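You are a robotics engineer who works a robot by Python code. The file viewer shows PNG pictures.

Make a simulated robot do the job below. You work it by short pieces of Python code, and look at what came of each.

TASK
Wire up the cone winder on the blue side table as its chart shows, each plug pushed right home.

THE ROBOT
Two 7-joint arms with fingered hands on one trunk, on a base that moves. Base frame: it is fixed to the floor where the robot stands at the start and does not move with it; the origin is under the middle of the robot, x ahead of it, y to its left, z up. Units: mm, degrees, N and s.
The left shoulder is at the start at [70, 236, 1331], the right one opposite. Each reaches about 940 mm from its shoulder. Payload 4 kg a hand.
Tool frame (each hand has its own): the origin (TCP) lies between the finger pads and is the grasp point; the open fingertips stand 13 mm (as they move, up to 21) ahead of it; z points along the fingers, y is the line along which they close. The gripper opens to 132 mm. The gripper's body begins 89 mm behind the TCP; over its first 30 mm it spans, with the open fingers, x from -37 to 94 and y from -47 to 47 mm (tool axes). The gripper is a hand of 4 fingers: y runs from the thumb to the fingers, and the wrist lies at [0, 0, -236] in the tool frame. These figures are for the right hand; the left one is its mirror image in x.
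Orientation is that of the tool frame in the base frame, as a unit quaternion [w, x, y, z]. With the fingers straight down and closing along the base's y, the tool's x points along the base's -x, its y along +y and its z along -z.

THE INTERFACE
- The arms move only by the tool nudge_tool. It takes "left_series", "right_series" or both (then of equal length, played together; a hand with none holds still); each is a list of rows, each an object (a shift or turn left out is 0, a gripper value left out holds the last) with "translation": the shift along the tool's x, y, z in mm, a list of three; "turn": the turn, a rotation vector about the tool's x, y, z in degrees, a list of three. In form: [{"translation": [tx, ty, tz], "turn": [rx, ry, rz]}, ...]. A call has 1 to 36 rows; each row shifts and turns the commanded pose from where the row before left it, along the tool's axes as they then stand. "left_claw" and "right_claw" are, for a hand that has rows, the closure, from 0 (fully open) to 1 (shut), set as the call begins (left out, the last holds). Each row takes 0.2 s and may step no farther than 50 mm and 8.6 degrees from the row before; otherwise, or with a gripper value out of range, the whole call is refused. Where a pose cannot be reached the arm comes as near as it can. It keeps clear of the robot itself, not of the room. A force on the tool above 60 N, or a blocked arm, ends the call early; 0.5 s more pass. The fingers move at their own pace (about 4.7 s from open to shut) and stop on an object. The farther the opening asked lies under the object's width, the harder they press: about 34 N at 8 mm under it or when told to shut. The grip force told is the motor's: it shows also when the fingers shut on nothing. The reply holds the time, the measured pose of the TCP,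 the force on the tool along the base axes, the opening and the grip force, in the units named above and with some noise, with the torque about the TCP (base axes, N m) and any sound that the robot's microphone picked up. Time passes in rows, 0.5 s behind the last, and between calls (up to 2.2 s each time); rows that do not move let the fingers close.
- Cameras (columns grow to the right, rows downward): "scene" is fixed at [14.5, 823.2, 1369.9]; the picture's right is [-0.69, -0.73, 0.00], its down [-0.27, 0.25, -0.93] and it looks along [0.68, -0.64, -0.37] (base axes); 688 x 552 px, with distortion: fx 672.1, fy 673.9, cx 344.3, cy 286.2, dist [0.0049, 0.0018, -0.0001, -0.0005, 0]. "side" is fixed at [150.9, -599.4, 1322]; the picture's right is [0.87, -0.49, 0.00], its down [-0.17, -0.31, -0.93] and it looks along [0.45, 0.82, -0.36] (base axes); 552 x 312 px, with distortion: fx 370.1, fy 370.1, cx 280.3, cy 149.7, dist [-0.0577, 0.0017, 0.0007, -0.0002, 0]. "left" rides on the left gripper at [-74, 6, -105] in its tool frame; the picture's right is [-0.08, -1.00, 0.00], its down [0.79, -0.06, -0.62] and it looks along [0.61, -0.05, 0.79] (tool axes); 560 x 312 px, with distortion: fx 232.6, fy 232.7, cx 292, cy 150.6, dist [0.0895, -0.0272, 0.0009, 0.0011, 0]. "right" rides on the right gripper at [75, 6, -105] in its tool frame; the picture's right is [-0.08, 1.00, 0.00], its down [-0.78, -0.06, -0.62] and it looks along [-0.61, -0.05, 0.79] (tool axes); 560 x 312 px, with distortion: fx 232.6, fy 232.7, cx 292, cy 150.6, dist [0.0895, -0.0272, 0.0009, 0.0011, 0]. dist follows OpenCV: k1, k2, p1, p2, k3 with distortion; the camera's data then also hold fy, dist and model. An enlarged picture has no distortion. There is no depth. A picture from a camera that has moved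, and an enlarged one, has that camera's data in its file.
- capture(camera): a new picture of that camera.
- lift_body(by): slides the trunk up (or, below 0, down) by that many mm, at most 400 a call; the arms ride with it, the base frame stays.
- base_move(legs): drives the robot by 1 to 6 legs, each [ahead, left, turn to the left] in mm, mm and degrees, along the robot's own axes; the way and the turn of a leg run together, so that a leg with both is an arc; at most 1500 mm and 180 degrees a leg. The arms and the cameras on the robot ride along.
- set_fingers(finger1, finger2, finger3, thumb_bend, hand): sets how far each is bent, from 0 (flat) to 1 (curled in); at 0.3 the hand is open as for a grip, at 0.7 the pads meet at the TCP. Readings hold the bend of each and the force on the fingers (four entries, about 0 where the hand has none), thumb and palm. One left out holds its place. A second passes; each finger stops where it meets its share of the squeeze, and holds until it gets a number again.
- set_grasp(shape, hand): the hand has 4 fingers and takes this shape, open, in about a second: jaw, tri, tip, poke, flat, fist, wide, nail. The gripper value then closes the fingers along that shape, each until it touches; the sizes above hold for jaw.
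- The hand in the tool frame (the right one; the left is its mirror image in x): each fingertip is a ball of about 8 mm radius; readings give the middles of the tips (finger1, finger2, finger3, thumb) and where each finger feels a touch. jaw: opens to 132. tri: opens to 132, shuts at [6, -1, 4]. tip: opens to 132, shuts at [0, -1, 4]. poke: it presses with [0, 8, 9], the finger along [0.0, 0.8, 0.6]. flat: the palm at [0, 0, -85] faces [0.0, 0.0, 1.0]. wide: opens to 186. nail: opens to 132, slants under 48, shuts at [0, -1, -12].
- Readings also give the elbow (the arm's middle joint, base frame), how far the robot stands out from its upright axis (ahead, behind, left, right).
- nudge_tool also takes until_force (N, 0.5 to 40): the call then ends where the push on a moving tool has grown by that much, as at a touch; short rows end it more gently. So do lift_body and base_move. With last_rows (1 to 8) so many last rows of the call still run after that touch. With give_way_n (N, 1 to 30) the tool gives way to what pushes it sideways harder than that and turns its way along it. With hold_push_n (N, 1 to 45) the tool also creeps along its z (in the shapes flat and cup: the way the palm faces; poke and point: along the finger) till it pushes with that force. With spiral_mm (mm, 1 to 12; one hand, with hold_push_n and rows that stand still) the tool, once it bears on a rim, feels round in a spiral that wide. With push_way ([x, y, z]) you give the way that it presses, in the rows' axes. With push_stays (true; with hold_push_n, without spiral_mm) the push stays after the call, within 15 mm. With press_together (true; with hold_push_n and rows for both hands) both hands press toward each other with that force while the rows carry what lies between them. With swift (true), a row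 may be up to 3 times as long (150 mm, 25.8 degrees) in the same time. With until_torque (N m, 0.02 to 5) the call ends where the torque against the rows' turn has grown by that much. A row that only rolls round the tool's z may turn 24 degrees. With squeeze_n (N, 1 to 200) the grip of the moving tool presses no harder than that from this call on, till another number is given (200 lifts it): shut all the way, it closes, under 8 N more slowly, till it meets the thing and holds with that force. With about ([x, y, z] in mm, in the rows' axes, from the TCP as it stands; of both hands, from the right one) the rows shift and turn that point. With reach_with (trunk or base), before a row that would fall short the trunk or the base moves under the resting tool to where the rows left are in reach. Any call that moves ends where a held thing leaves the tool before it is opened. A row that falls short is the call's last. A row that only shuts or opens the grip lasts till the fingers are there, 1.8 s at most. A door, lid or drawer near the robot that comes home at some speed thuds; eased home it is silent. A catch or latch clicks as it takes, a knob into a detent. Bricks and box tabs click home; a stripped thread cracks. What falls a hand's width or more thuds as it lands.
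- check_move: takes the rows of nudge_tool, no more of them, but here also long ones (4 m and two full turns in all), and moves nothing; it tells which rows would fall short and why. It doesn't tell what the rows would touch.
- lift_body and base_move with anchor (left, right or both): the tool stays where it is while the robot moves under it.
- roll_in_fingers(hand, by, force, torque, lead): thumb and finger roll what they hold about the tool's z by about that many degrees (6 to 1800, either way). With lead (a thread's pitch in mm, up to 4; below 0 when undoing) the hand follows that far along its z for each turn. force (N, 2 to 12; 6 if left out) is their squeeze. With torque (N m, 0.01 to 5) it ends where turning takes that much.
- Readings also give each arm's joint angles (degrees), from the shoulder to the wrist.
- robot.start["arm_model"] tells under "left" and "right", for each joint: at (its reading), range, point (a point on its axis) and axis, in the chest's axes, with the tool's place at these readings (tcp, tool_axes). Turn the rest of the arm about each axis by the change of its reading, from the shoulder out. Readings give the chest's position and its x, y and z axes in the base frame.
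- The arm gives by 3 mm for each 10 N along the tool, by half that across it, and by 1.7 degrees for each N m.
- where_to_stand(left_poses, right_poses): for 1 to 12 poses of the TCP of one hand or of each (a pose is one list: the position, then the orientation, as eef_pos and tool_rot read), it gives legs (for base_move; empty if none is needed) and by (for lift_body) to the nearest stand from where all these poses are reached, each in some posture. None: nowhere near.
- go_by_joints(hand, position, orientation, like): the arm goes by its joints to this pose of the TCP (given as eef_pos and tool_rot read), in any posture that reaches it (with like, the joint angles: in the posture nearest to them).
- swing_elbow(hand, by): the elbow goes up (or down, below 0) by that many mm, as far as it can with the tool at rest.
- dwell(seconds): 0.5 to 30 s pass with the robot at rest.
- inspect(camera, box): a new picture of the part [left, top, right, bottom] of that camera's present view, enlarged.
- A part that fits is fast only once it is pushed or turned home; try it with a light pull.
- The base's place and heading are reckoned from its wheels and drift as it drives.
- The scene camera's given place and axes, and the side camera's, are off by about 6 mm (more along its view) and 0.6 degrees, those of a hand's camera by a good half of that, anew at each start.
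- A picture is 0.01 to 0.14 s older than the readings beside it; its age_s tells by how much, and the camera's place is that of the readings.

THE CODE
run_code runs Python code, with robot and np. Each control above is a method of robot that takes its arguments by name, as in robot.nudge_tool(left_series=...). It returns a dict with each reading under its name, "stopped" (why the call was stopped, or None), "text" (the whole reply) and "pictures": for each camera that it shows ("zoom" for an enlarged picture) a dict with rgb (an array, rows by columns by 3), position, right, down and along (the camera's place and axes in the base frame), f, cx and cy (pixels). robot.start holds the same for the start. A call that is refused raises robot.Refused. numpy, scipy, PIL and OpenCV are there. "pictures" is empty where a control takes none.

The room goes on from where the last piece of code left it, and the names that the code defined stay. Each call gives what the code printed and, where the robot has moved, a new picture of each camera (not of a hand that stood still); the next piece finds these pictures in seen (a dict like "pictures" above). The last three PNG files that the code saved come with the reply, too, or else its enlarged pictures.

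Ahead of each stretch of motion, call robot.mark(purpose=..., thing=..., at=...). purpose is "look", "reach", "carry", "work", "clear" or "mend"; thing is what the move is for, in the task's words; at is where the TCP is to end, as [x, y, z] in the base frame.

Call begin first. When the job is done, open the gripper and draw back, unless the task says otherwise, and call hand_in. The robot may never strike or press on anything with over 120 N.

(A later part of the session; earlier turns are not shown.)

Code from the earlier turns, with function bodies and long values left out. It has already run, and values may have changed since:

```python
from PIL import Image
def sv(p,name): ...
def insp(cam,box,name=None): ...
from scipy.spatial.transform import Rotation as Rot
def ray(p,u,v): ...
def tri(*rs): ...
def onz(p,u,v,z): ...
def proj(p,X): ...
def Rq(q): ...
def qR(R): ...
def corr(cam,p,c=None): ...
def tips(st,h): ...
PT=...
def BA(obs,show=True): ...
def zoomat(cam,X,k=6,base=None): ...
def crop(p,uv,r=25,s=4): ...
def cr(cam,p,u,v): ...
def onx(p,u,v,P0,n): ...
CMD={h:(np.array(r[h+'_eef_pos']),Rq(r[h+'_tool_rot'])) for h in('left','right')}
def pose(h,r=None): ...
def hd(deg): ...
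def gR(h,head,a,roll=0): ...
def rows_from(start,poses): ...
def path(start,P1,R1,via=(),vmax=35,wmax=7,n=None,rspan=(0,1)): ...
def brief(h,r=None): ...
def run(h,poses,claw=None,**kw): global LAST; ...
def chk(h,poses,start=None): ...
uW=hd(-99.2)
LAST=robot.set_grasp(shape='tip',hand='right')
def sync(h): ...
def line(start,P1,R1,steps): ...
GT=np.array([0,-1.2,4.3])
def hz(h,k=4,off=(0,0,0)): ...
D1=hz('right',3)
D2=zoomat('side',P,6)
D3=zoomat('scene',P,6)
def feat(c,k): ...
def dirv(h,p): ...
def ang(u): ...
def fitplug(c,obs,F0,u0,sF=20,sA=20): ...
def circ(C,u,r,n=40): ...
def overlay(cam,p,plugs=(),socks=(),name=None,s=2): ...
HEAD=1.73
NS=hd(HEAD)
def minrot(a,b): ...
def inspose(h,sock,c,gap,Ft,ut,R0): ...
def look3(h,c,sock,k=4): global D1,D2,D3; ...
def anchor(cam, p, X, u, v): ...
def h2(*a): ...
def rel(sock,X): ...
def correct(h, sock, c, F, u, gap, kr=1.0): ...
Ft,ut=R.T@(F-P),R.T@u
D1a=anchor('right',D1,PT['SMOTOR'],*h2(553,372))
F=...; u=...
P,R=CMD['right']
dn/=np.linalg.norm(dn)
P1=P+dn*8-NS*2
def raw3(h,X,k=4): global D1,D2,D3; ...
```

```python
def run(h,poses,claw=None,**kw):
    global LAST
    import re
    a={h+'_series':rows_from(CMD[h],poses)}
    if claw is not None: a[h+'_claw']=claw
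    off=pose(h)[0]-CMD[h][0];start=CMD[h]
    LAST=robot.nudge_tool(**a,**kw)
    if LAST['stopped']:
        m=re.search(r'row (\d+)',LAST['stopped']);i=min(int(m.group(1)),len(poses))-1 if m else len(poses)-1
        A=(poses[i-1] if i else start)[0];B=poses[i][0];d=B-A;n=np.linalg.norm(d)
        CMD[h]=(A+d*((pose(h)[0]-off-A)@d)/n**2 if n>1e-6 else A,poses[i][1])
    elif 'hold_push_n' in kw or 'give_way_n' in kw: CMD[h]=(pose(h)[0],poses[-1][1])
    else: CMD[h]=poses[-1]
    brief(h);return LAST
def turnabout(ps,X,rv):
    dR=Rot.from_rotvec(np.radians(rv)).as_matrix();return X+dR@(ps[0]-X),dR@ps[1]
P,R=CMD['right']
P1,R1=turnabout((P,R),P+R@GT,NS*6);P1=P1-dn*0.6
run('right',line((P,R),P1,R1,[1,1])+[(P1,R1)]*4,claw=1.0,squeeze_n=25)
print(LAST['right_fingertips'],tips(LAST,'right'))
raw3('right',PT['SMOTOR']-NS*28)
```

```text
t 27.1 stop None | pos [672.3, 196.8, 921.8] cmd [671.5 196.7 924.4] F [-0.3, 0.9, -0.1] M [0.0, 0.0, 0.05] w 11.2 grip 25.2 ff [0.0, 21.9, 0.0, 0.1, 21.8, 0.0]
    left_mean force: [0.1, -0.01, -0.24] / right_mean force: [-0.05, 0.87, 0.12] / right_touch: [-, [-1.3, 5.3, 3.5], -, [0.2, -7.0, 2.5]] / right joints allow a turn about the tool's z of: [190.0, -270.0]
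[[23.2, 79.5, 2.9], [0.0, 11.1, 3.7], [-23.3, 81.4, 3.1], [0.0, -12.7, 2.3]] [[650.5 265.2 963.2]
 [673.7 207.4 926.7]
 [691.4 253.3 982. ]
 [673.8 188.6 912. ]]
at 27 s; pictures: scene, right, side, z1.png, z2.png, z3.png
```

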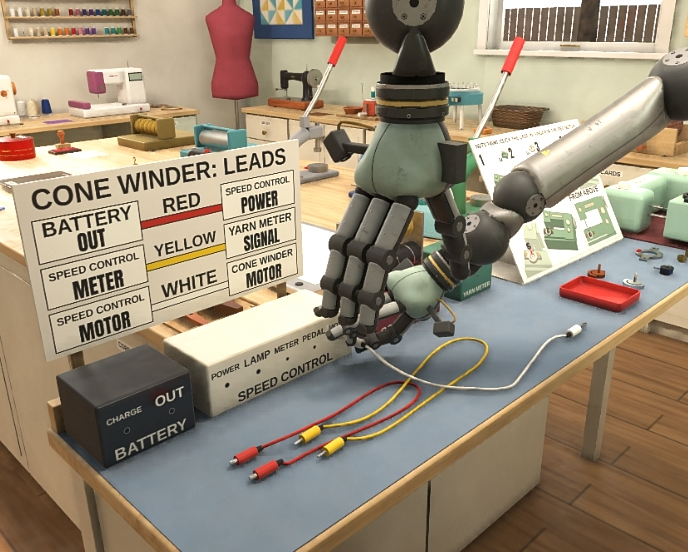

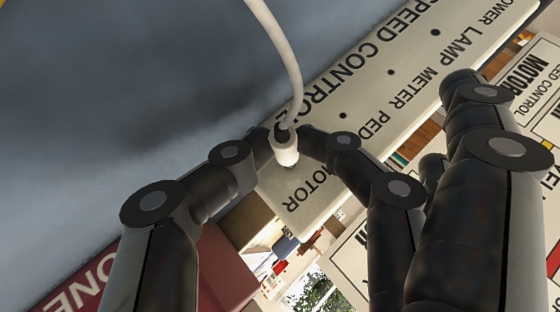

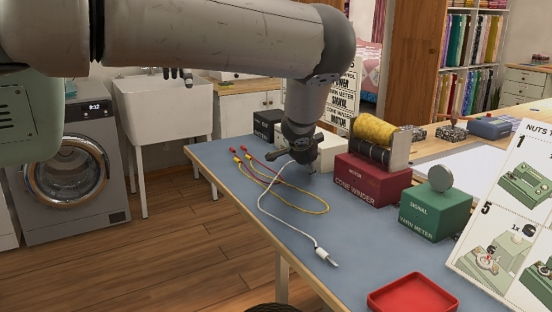

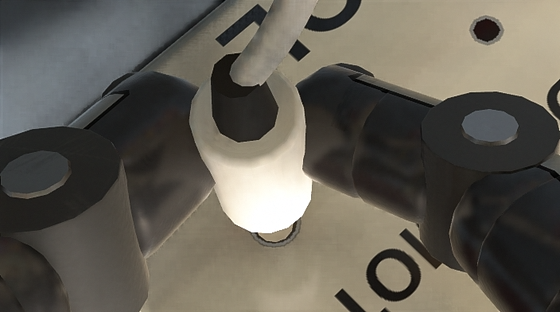

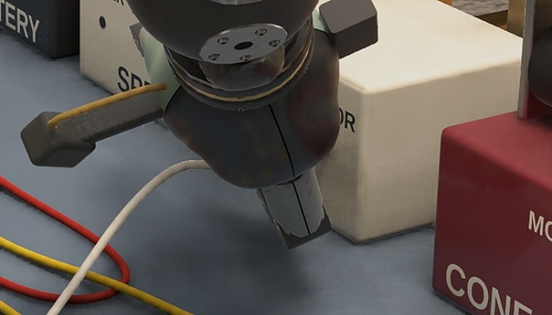

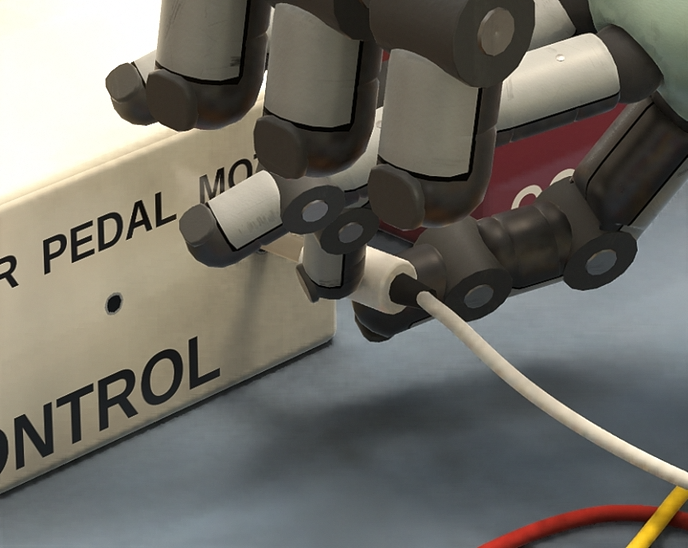

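```python
P,R=CMD['right'];P=P+dn*1.0
robot.mark(purpose='work',thing='push the white plug home in the speed control MOTOR socket',at=(P+NS*17).round().tolist())
run('right',[(P+NS*d,R) for d in [2,5,8,11,13,15,16,17,18,19,20,21]],until_force=20)
print(LAST['right_fingertips'],tips(LAST,'right'))
raw3('right',PT['SMOTOR']-NS*15)
```

```text
t 29.9 stop None | pos [687.3, 200.0, 921.4] cmd [692.5 197.9 923.6] F [-9.1, -1.3, -0.1] M [-0.01, 0.04, -0.02] w 11.2 grip 25.1 ff [0.0, 22.8, 0.0, 0.0, 24.3, 0.0]
    right_touch: [-, [-0.1, 7.1, 2.6], -, [0.2, -6.3, 2.0]] / right joints allow a turn about the tool's z of: [190.0, -270.0]
[[23.7, 78.0, 5.0], [0.0, 11.1, 3.7], [-23.5, 79.3, 4.2], [0.4, -12.8, 2.5]] [[666.  268.5 960.4]
 [688.6 210.6 926.3]
 [707.1 255.5 979.6]
 [688.6 191.9 911.2]]
at 30 s; pictures: scene, right, side, z1.png, z2.png, z3.png
```

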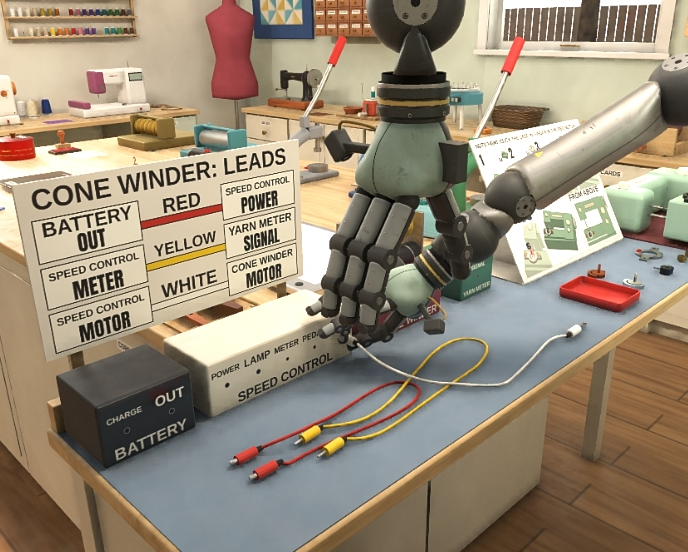

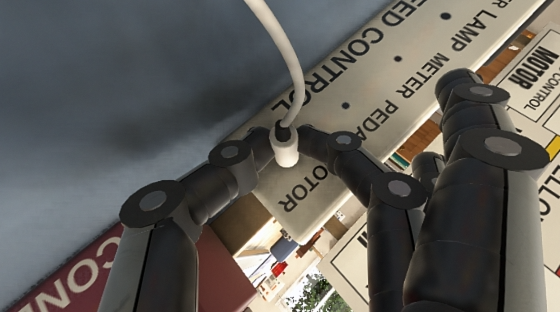

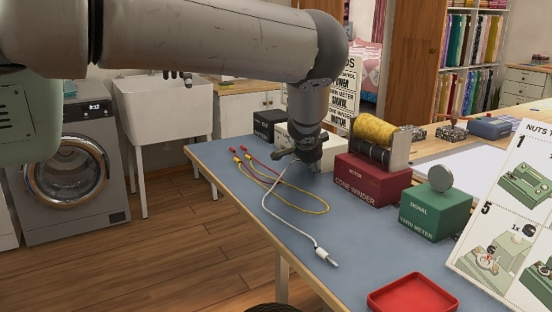

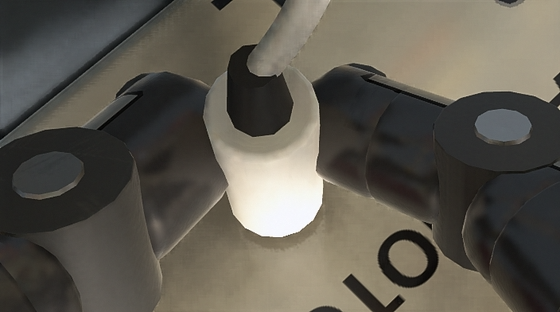

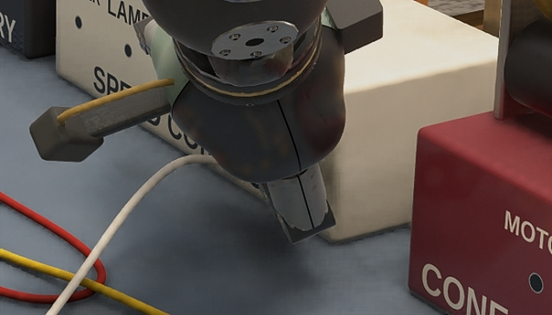

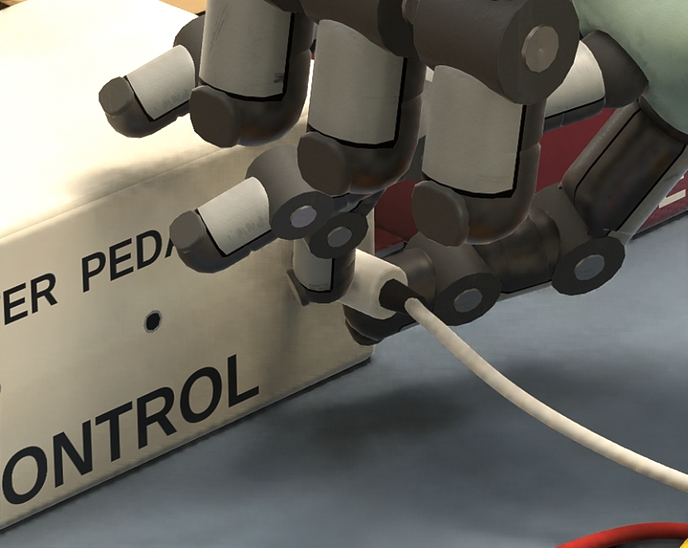

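```python
def gapfit(sock,c,obs):
    # depth of the plug along the socket's axis from single features
    for cam,p,k,uu,vv in obs:
        X,_=tri(cr(cam,p,uu,vv),(PT[sock],NS));print(cam,k,'gap %.1f'%(-(rel(sock,X)[0]-feat(c,k))),'miss',2*_[0])
gapfit('SMOTOR','W',[('scene',D3,'r',391,293),('scene',D3,'b',413,303)])
P,R=CMD['right'];P=P+[0,-.5,0]
run('right',[(P+NS*d,R) for d in [1,2,3,4,5,5,5]],until_force=14)
raw3('right',PT['SMOTOR']-NS*15)
```

```text
scene r gap 2.1 miss 0.0
scene b gap -0.2 miss 0.2
t 31.4 stop None | pos [692.1, 197.8, 919.5] cmd [697.5 197.6 923.6] F [-10.4, 0.6, 0.9] M [0.02, 0.0, -0.01] w 11.2 grip 24.7 ff [0.1, 23.5, 0.1, 0.0, 23.5, 0.0]
    left_mean force: [0.0, 0.08, 0.06] / right_mean force: [-9.54, 0.21, 0.36] / right_touch: [-, [-0.3, 6.9, 3.0], -, [0.7, -7.1, 2.1]] / right joints allow a turn about the tool's z of: [190.0, -270.0] / heard: snap
at 31 s; pictures: scene, right, side, z1.png, z2.png, z3.png
```

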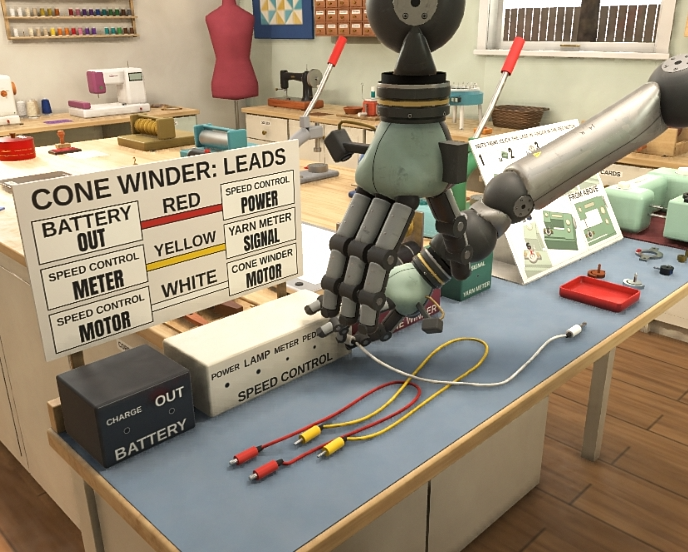

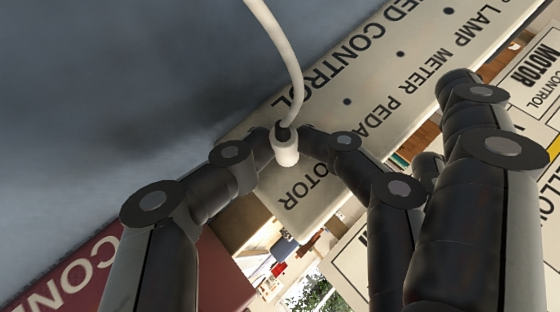

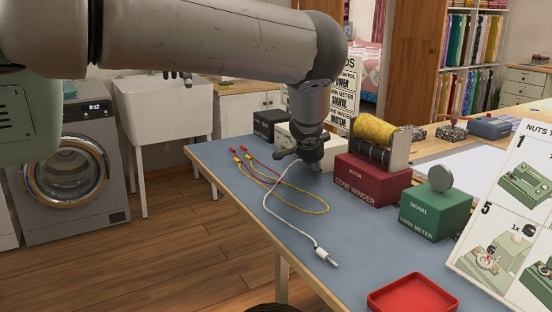

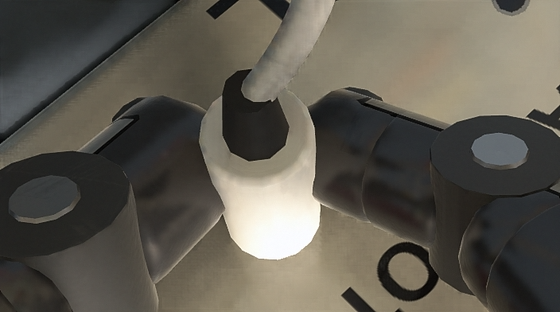

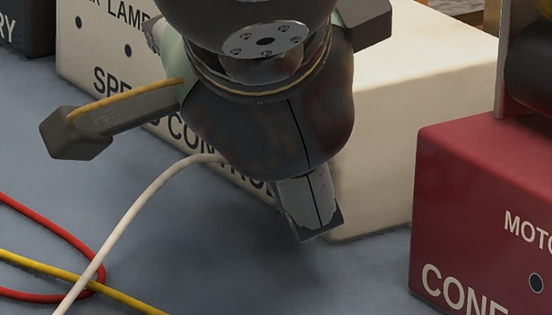

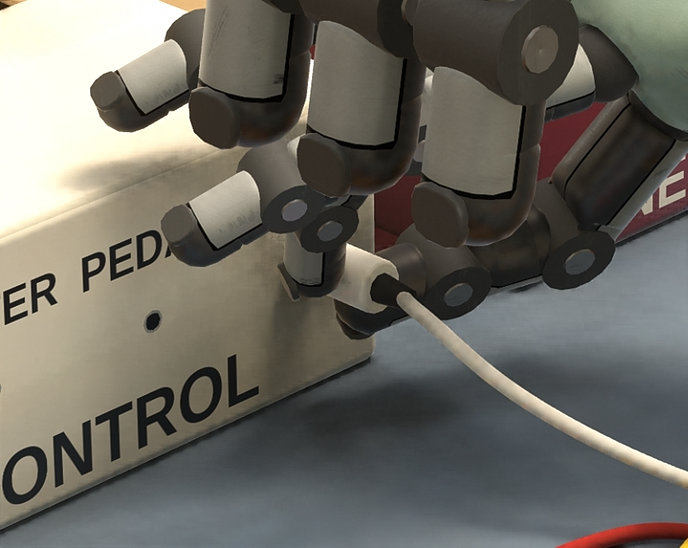

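```python
P,R=CMD['right']
robot.mark(purpose='work',thing='light pull on the seated white plug',at=(P-NS*8).round().tolist())
run('right',[(P-NS*d,R) for d in [4,7,8,8]])
B1=zoomat('scene',PT['W2f']);B2=zoomat('side',PT['W2f']);sv(B1,'z1.png');sv(B2,'z2.png')
D3=zoomat('scene',PT['SMOTOR']-NS*15);sv(D3,'z3.png')
```

```text
t 32.5 stop None | pos [690.3, 199.0, 921.4] cmd [689.5 197.3 923.6] F [2.5, 3.5, 0.2] M [0.02, 0.04, -0.01] w 11.1 grip 25.1 ff [0.1, 22.9, 0.0, 0.0, 22.5, 0.0]
    right_touch: [-, [0.1, 7.2, 3.0], -, [0.4, -6.4, 1.9]] / right joints allow a turn about the tool's z of: [190.0, -270.0]
at 33 s; pictures: scene, side, z1.png, z2.png, z3.png
```

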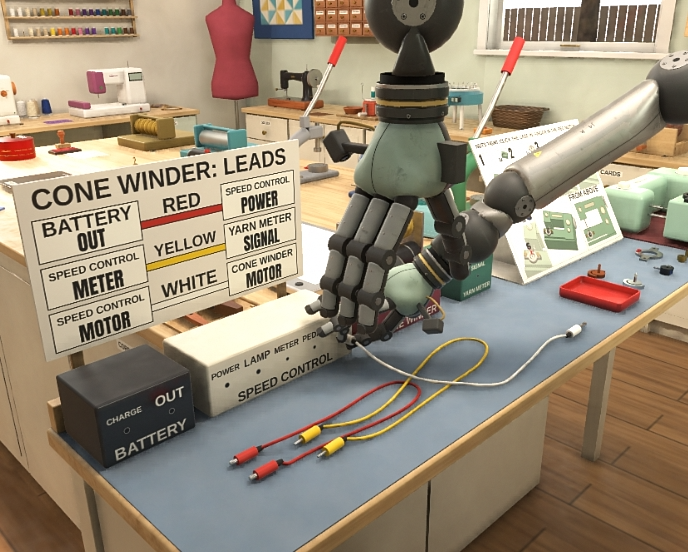

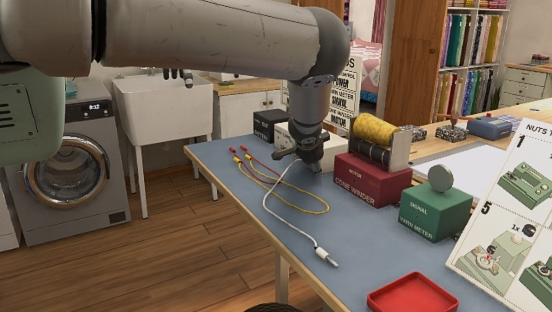

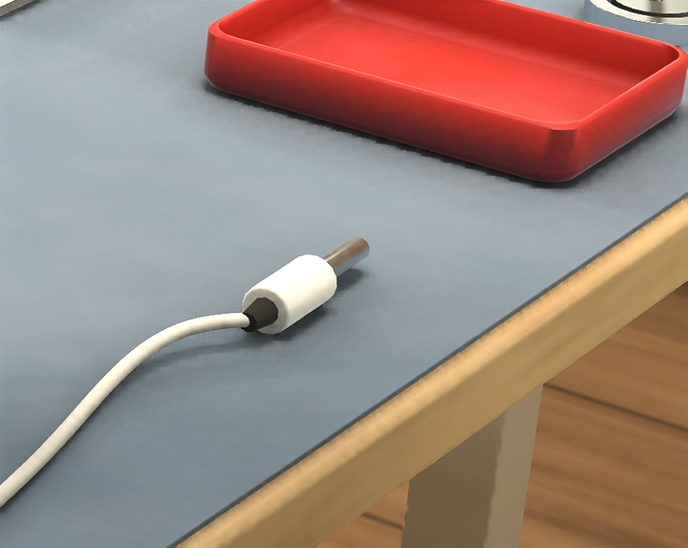

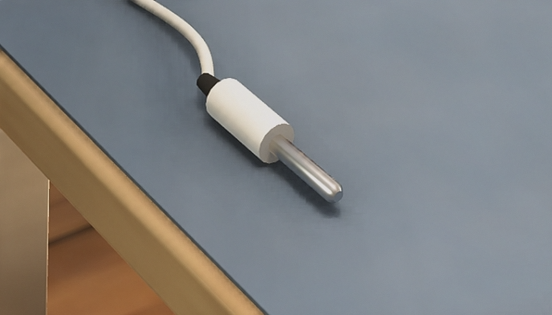

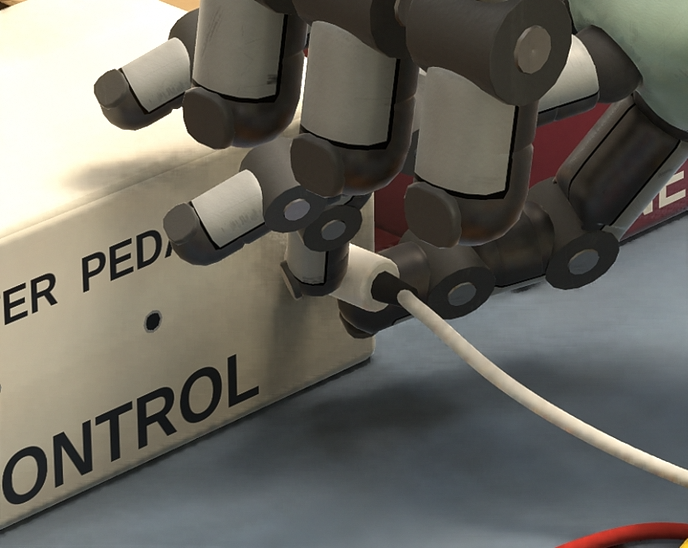

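```python
F2,u2=fitplug('W',[('scene',B1,'r',264,311,1.5),('scene',B1,'b',249,320,1.5),('scene',B1,'s',358,249,1.5),('side',B2,'f',277,143,1),('side',B2,'s',332,192,1),('side',B2,'b',205,80,1.5)],PT['W2f'],uW)
hW=ang(u2)[0];Rg=gR('right',hW,27)
G=F2-17*hd(hW);G[2]=891.8;Pg=G-Rg@GT;pre=Pg+[0,0,25]
P,R=CMD['right']
def updir(R):
    d=np.cross(NS,R[:,1]);d*=np.sign(d[2]);return d/np.linalg.norm(d)
robot.mark(purpose='clear',thing='let go of the first white plug',at=(P+updir(R)*28-NS*12).round().tolist())
ps=[(P+NS*1.0,R)]*3+line((P,R),P+updir(R)*28-NS*12,R,[1,2,3])
run('right',ps,claw=0.835)
sync('right');P0=CMD['right'][0]
robot.mark(purpose='reach',thing='second plug of the white lead',at=Pg.round().tolist())
ps=path(CMD['right'],pre,Rg,via=[P0+[-40,-50,40],pre+[10,30,70]],vmax=35,wmax=7.5,rspan=(0,.95))
run('right',ps)
print(LAST['right_joint angles'],tips(LAST,'right'))
D1=zoomat('right',F2-8*u2+[0,0,8],2.5);overlay('right',D1,[('W',F2,u2)],name='z1.png')
E2=zoomat('side',PT['SMOTOR']-NS*15);E3=zoomat('scene',PT['SMOTOR']-NS*15);sv(E2,'z2.png');sv(E3,'z3.png')
```

```text
front [ 501.9 -148.5  888.7] head,pitch [-87.4  -0.2] res [ 0.3 -0.9 -1.5  0.8  0.5 -0.8  0.   0.9  0.6  0.4 -1.9 -1. ]
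t 34.3 stop None | pos [680.3, 179.4, 944.0] cmd [678.  178.6 944.7] F [0.3, 0.7, 0.0] M [-0.03, -0.02, 0.0] w 21.9 grip 0.1 ff [0.1, 0.0, 0.1, 0.1, 0.1, 0.0]
    right joints allow a turn about the tool's z of: [190.0, -270.0]
t 38.9 stop None | pos [499.4, -129.5, 921.4] cmd [ 502.2 -129.5  920.6] F [0.6, -0.3, 0.6] M [0.02, 0.04, 0.02] w 21.9 grip 0.1 ff [0.0, 0.0, 0.0, 0.0, 0.1, 0.0]
    right joints allow a turn about the tool's z of: [0.0, -350.0]
[100.2, -1.2, -129.7, 88.8, -77.5, 8.8, 173.0] [[ 598.7 -100.2  919. ]
 [ 518.2 -131.7  917.6]
 [ 600.1 -140.8  940.2]
 [ 479.3 -131.9  919.4]]
at 39 s; pictures: scene, right, side, z1.png, z2.png, z3.png
```

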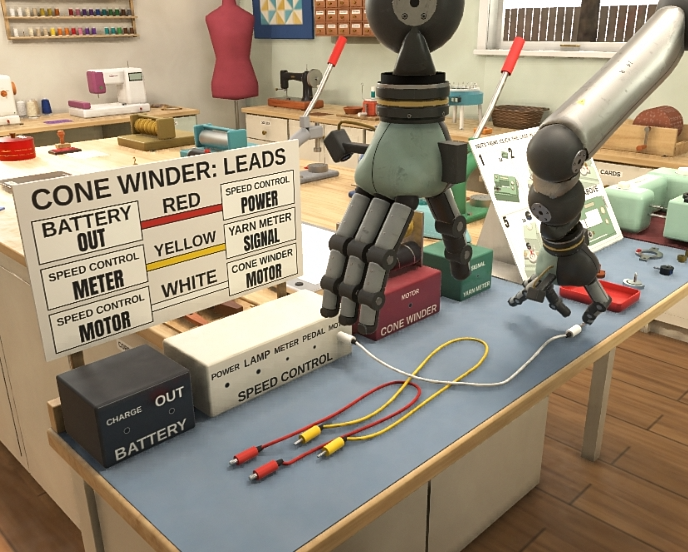

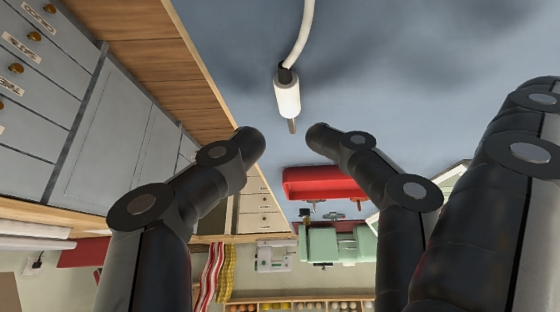

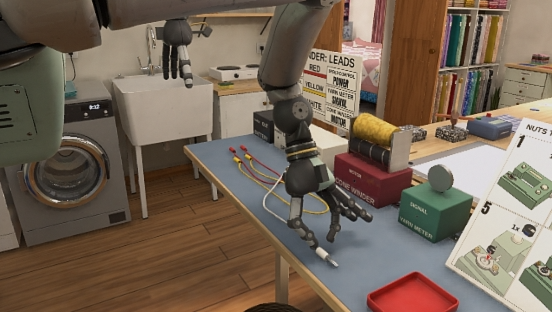

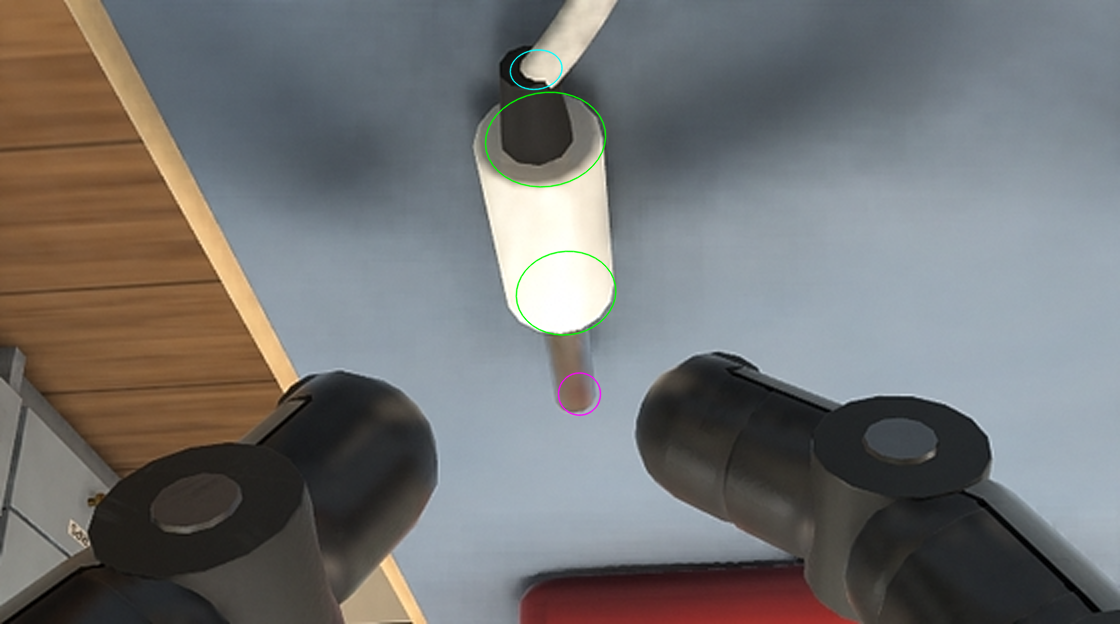

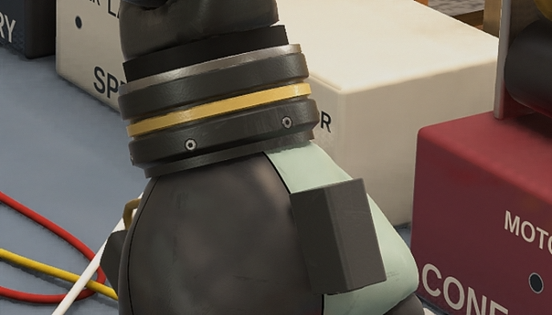

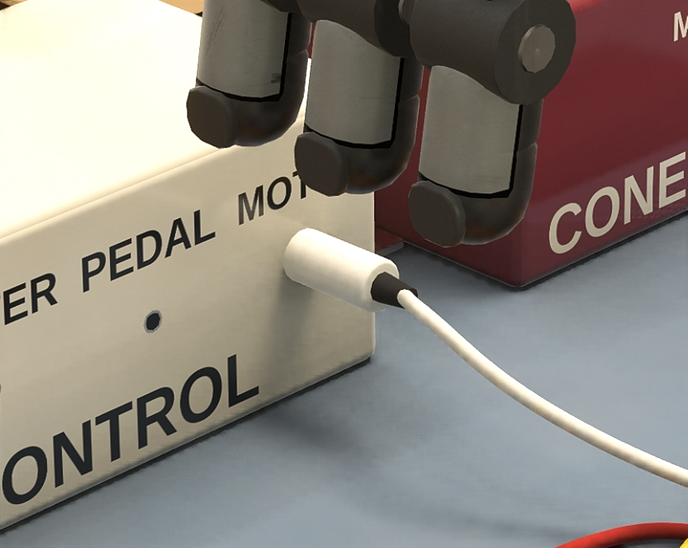

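```python
print('rot err',np.degrees(Rot.from_matrix(pose('right')[1]@Rg.T).as_rotvec()))
def down(h,Pg,Rg,**kw):
    sync(h);n=max(2,int(round((CMD[h][0][2]-Pg[2]-4)/5)))
    ps=line(CMD[h],Pg+[0,0,4],Rg,[1]*n)+[(Pg+[0,0,4-k],Rg) for k in range(1,10)]
    run(h,ps,until_force=2.5,**kw);print(tips(LAST,h))
down('right',Pg+[-.4,0,0],Rg,squeeze_n=16)
LAST=robot.set_fingers(finger2=0.76,thumb_bend=0.76,hand='right');brief('right');print(LAST['right_fingertips'],LAST['right_bend'],tips(LAST,'right'))
raw3('right',G)
```

```text
rot err [-0.1  0.3 -0.1]
t 41.2 stop stopped in row 8 (right hand): the force on the tool changed by as much as was asked; the commanded pose now lies on the row's line, as far along as the tool got | pos [503.2, -130.1, 896.7] cmd [ 501.8 -129.5  896.7] F [-0.8, -0.6, 1.0] M [0.02, 0.0, -0.01] w 22.6 grip 0.1 ff [0.0, 0.0, 0.0, 0.0, 0.1, 0.0]
    right joints allow a turn about the tool's z of: [0.0, -350.0] / stopped in row 8 (right hand): the force on the tool changed by as much as was asked; the commanded pose now lies on the row's line, as far along as the tool got
[[ 602.2  -99.8  895. ]
 [ 522.  -132.1  893. ]
 [ 603.9 -140.5  916.1]
 [ 482.4 -132.6  894.4]]
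t 42.2 stop None | pos [502.4, -129.3, 896.6] cmd [ 501.8 -129.5  896.7] F [-0.9, 0.5, 0.9] M [0.02, -0.01, 0.02] w 98.3 grip 7.0 ff [0.1, 6.6, 0.0, 0.0, 6.7, 0.0]
    left_mean force: [-0.16, -0.14, -0.09] / right_mean force: [0.09, 0.01, 0.5] / right_touch: [-, [0.3, 9.3, 6.7], -, [1.9, -2.8, 6.2]]
[[23.0, 100.5, -9.7], [1.3, 13.6, 4.2], [-23.6, 102.1, -12.0], [-0.7, -8.5, 3.6]] [0.02, 0.67, 0.01, 0.69] [[ 601.4  -99.   894.9]
 [ 516.  -129.3  892.3]
 [ 605.2 -139.5  918. ]
 [ 494.  -132.   893.7]]
at 42 s; pictures: scene, right, side, z1.png, z2.png, z3.png
```

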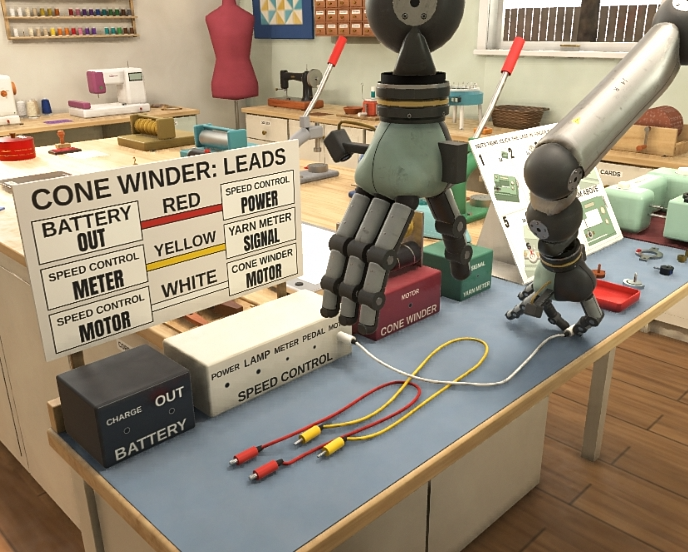

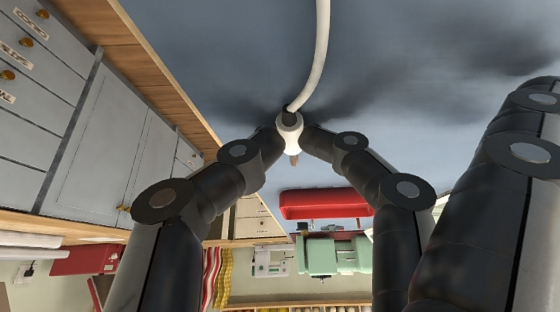

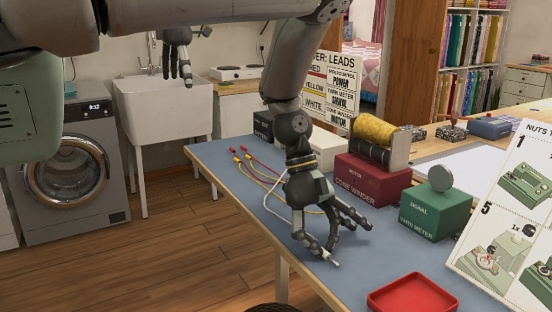

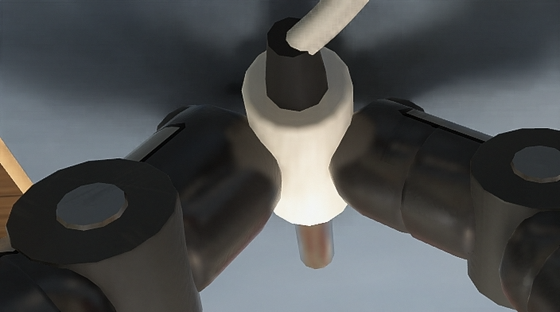

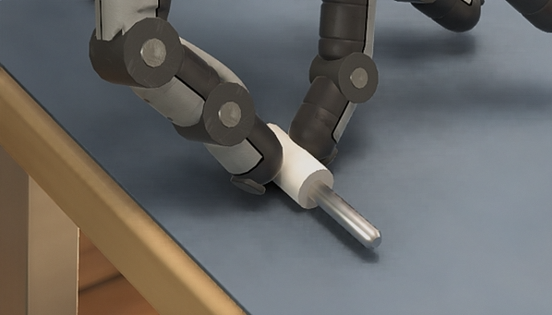

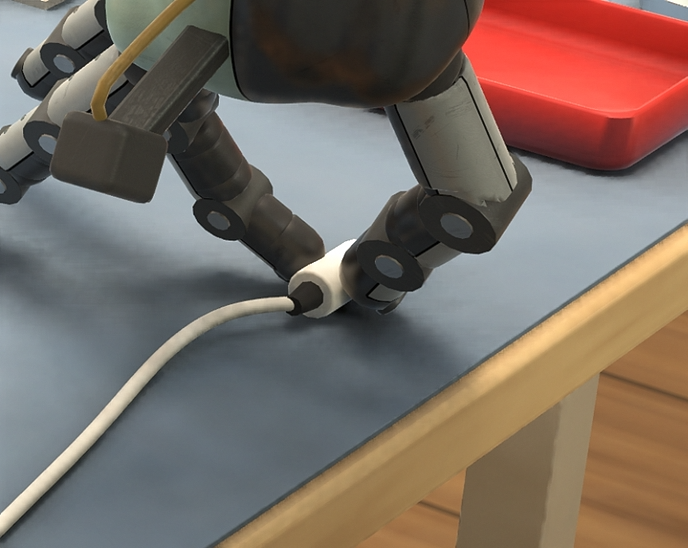

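```python
K0=insp('right',[240,105,340,165])
robot.mark(purpose='carry',thing='second white plug to the cone winder MOTOR socket',at=[648,28,928])
P,R=CMD['right']
run('right',line((P,R),P+[0,3,22],R,[4,8,8]))
print(LAST['right_fingertips'])
K1=insp('right',[240,105,340,165])
raw3('right',pose('right')[0]+u2*12+[0,0,-8])
Image.fromarray(np.vstack([K0['rgb'],K1['rgb'],D1['rgb']]).astype(np.uint8)).save('z1.png')
```

```text
t 43.2 stop None | pos [502.7, -126.8, 918.1] cmd [ 501.8 -126.5  918.7] F [-0.4, 0.3, 0.2] M [-0.05, 0.0, 0.01] w 98.3 grip 6.9 ff [0.0, 6.5, 0.0, 0.0, 6.4, 0.1]
    right_touch: [-, [1.5, 8.8, 6.4], -, [2.0, -2.2, 5.9]] / right joints allow a turn about the tool's z of: [0.0, -350.0]
[[23.0, 100.5, -9.7], [1.3, 13.6, 4.2], [-23.6, 102.1, -12.0], [-0.7, -8.5, 3.6]]
at 43 s; pictures: scene, right, side, z2.png, z3.png, z1.png
```

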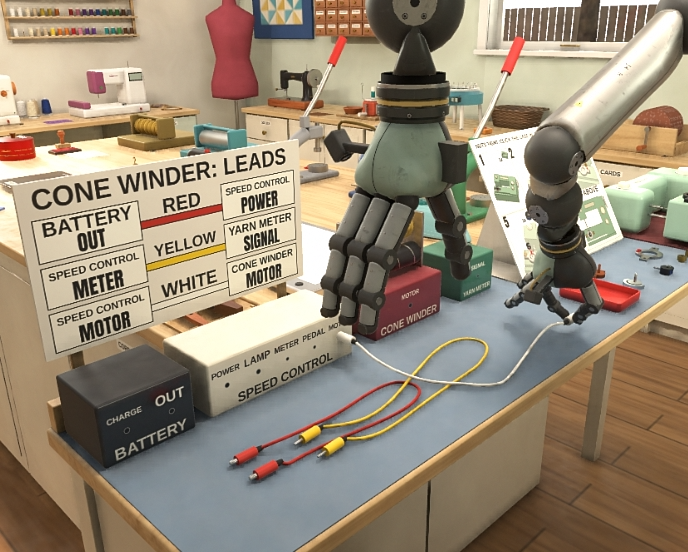

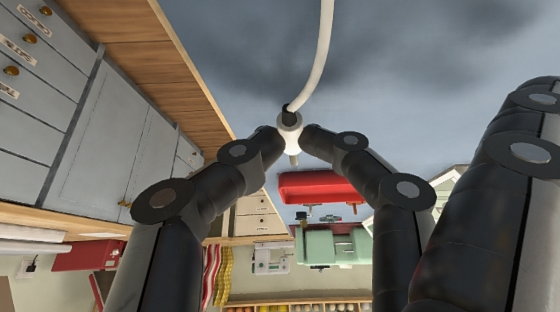

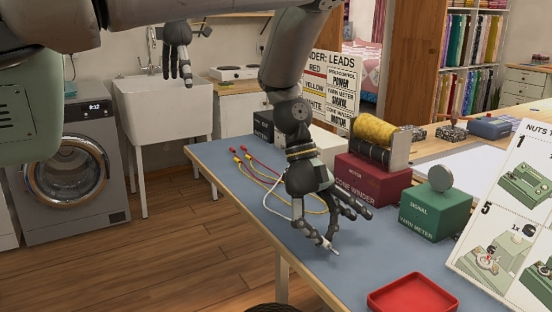

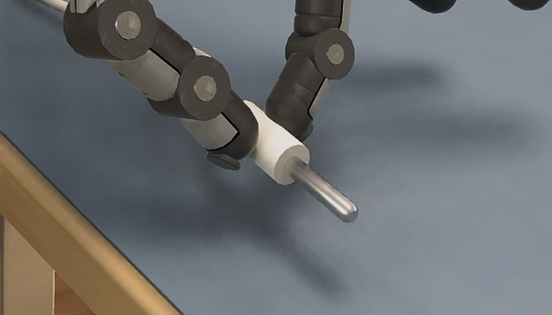

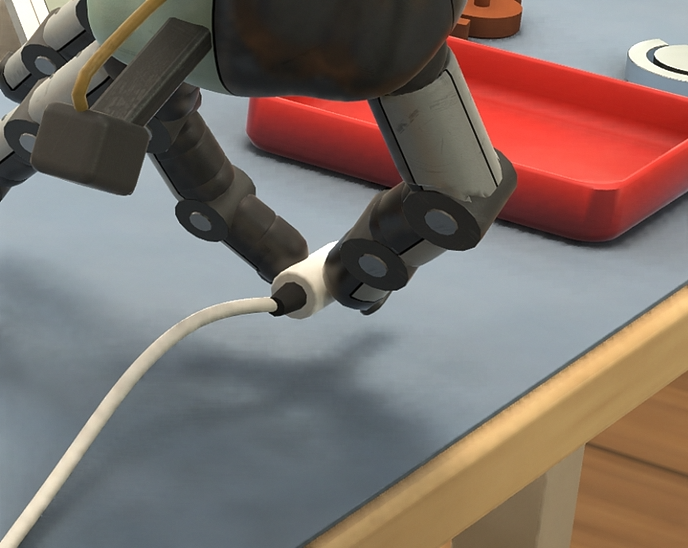

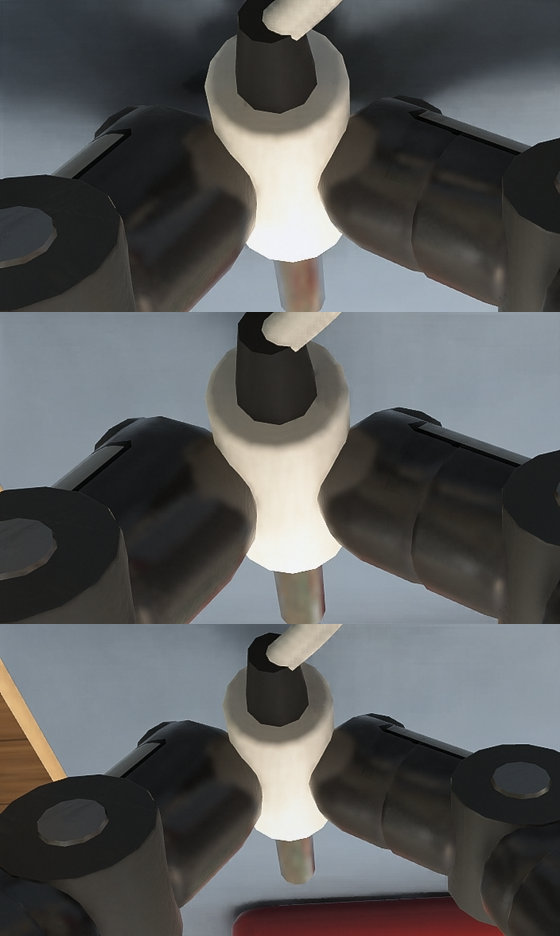

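```python
F,u=fitplug('W',[('right',D1,'b',271,29,2),('right',D1,'r',279,78,1.5),('right',D1,'f',291,177,1.5),('right',D1,'s',297,242,1.5),('side',D2,'f',292,164,1),('side',D2,'s',347,211,1),('scene',D3,'b',277,306,1.5),('scene',D3,'r',293,296,1.5)],F2+[0,0,22],u2)
P,R=pose('right');Ft,ut=R.T@(F-P),R.T@u;print(Ft,ut*100)
P1,R1=inspose('right','WMOTOR','W',12,Ft,ut,gR('right',HEAD,27,23))
P0=CMD['right'][0]
ps=path(CMD['right'],P1,R1,via=[P0+[20,35,25],P1+[-60,-15,10]],vmax=22,wmax=7,rspan=(0,.95))
print(len(ps));chk('right',ps+[(P1+NS*45,R1)])
robot.mark(purpose='carry',thing='second white plug to the cone winder MOTOR socket',at=P1.round().tolist())
run('right',ps)
look3('right','W','WMOTOR')
```

```text
front [ 505.  -144.9  910.8] head,pitch [-87.6  -0.5] res [ 1.7  0.4  0.8 -1.1  1.2  0.7  2.6  0.9 -3.2  0.7 -2.2  1.1  1.8 -0.
  3.  -0.6]
[-13.    1.3  14.7] [-88.9  -1.2  45.8]
18
every row is in reach
right fingertips at the last pose, as now bent (base frame): [[666.0, 121.0, 965.0], [697.0, 43.0, 929.0], [706.0, 115.0, 987.0], [697.0, 22.0, 921.0]]
t 47.3 stop None | pos [650.6, 30.2, 926.4] cmd [650.4  26.9 927.6] F [0.1, -0.5, 0.2] M [-0.01, -0.02, -0.05] w 98.8 grip 6.3 ff [0.0, 6.5, 0.0, 0.1, 6.3, 0.0]
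    right_touch: [-, [1.0, 9.6, 5.5], -, [1.4, -2.7, 5.9]] / right joints allow a turn about the tool's z of: [200.0, -260.0]
expected front [668.7  35.  920.6] [1.8 0.3]
at 47 s; pictures: scene, right, side, z1.png, z2.png, z3.png
```

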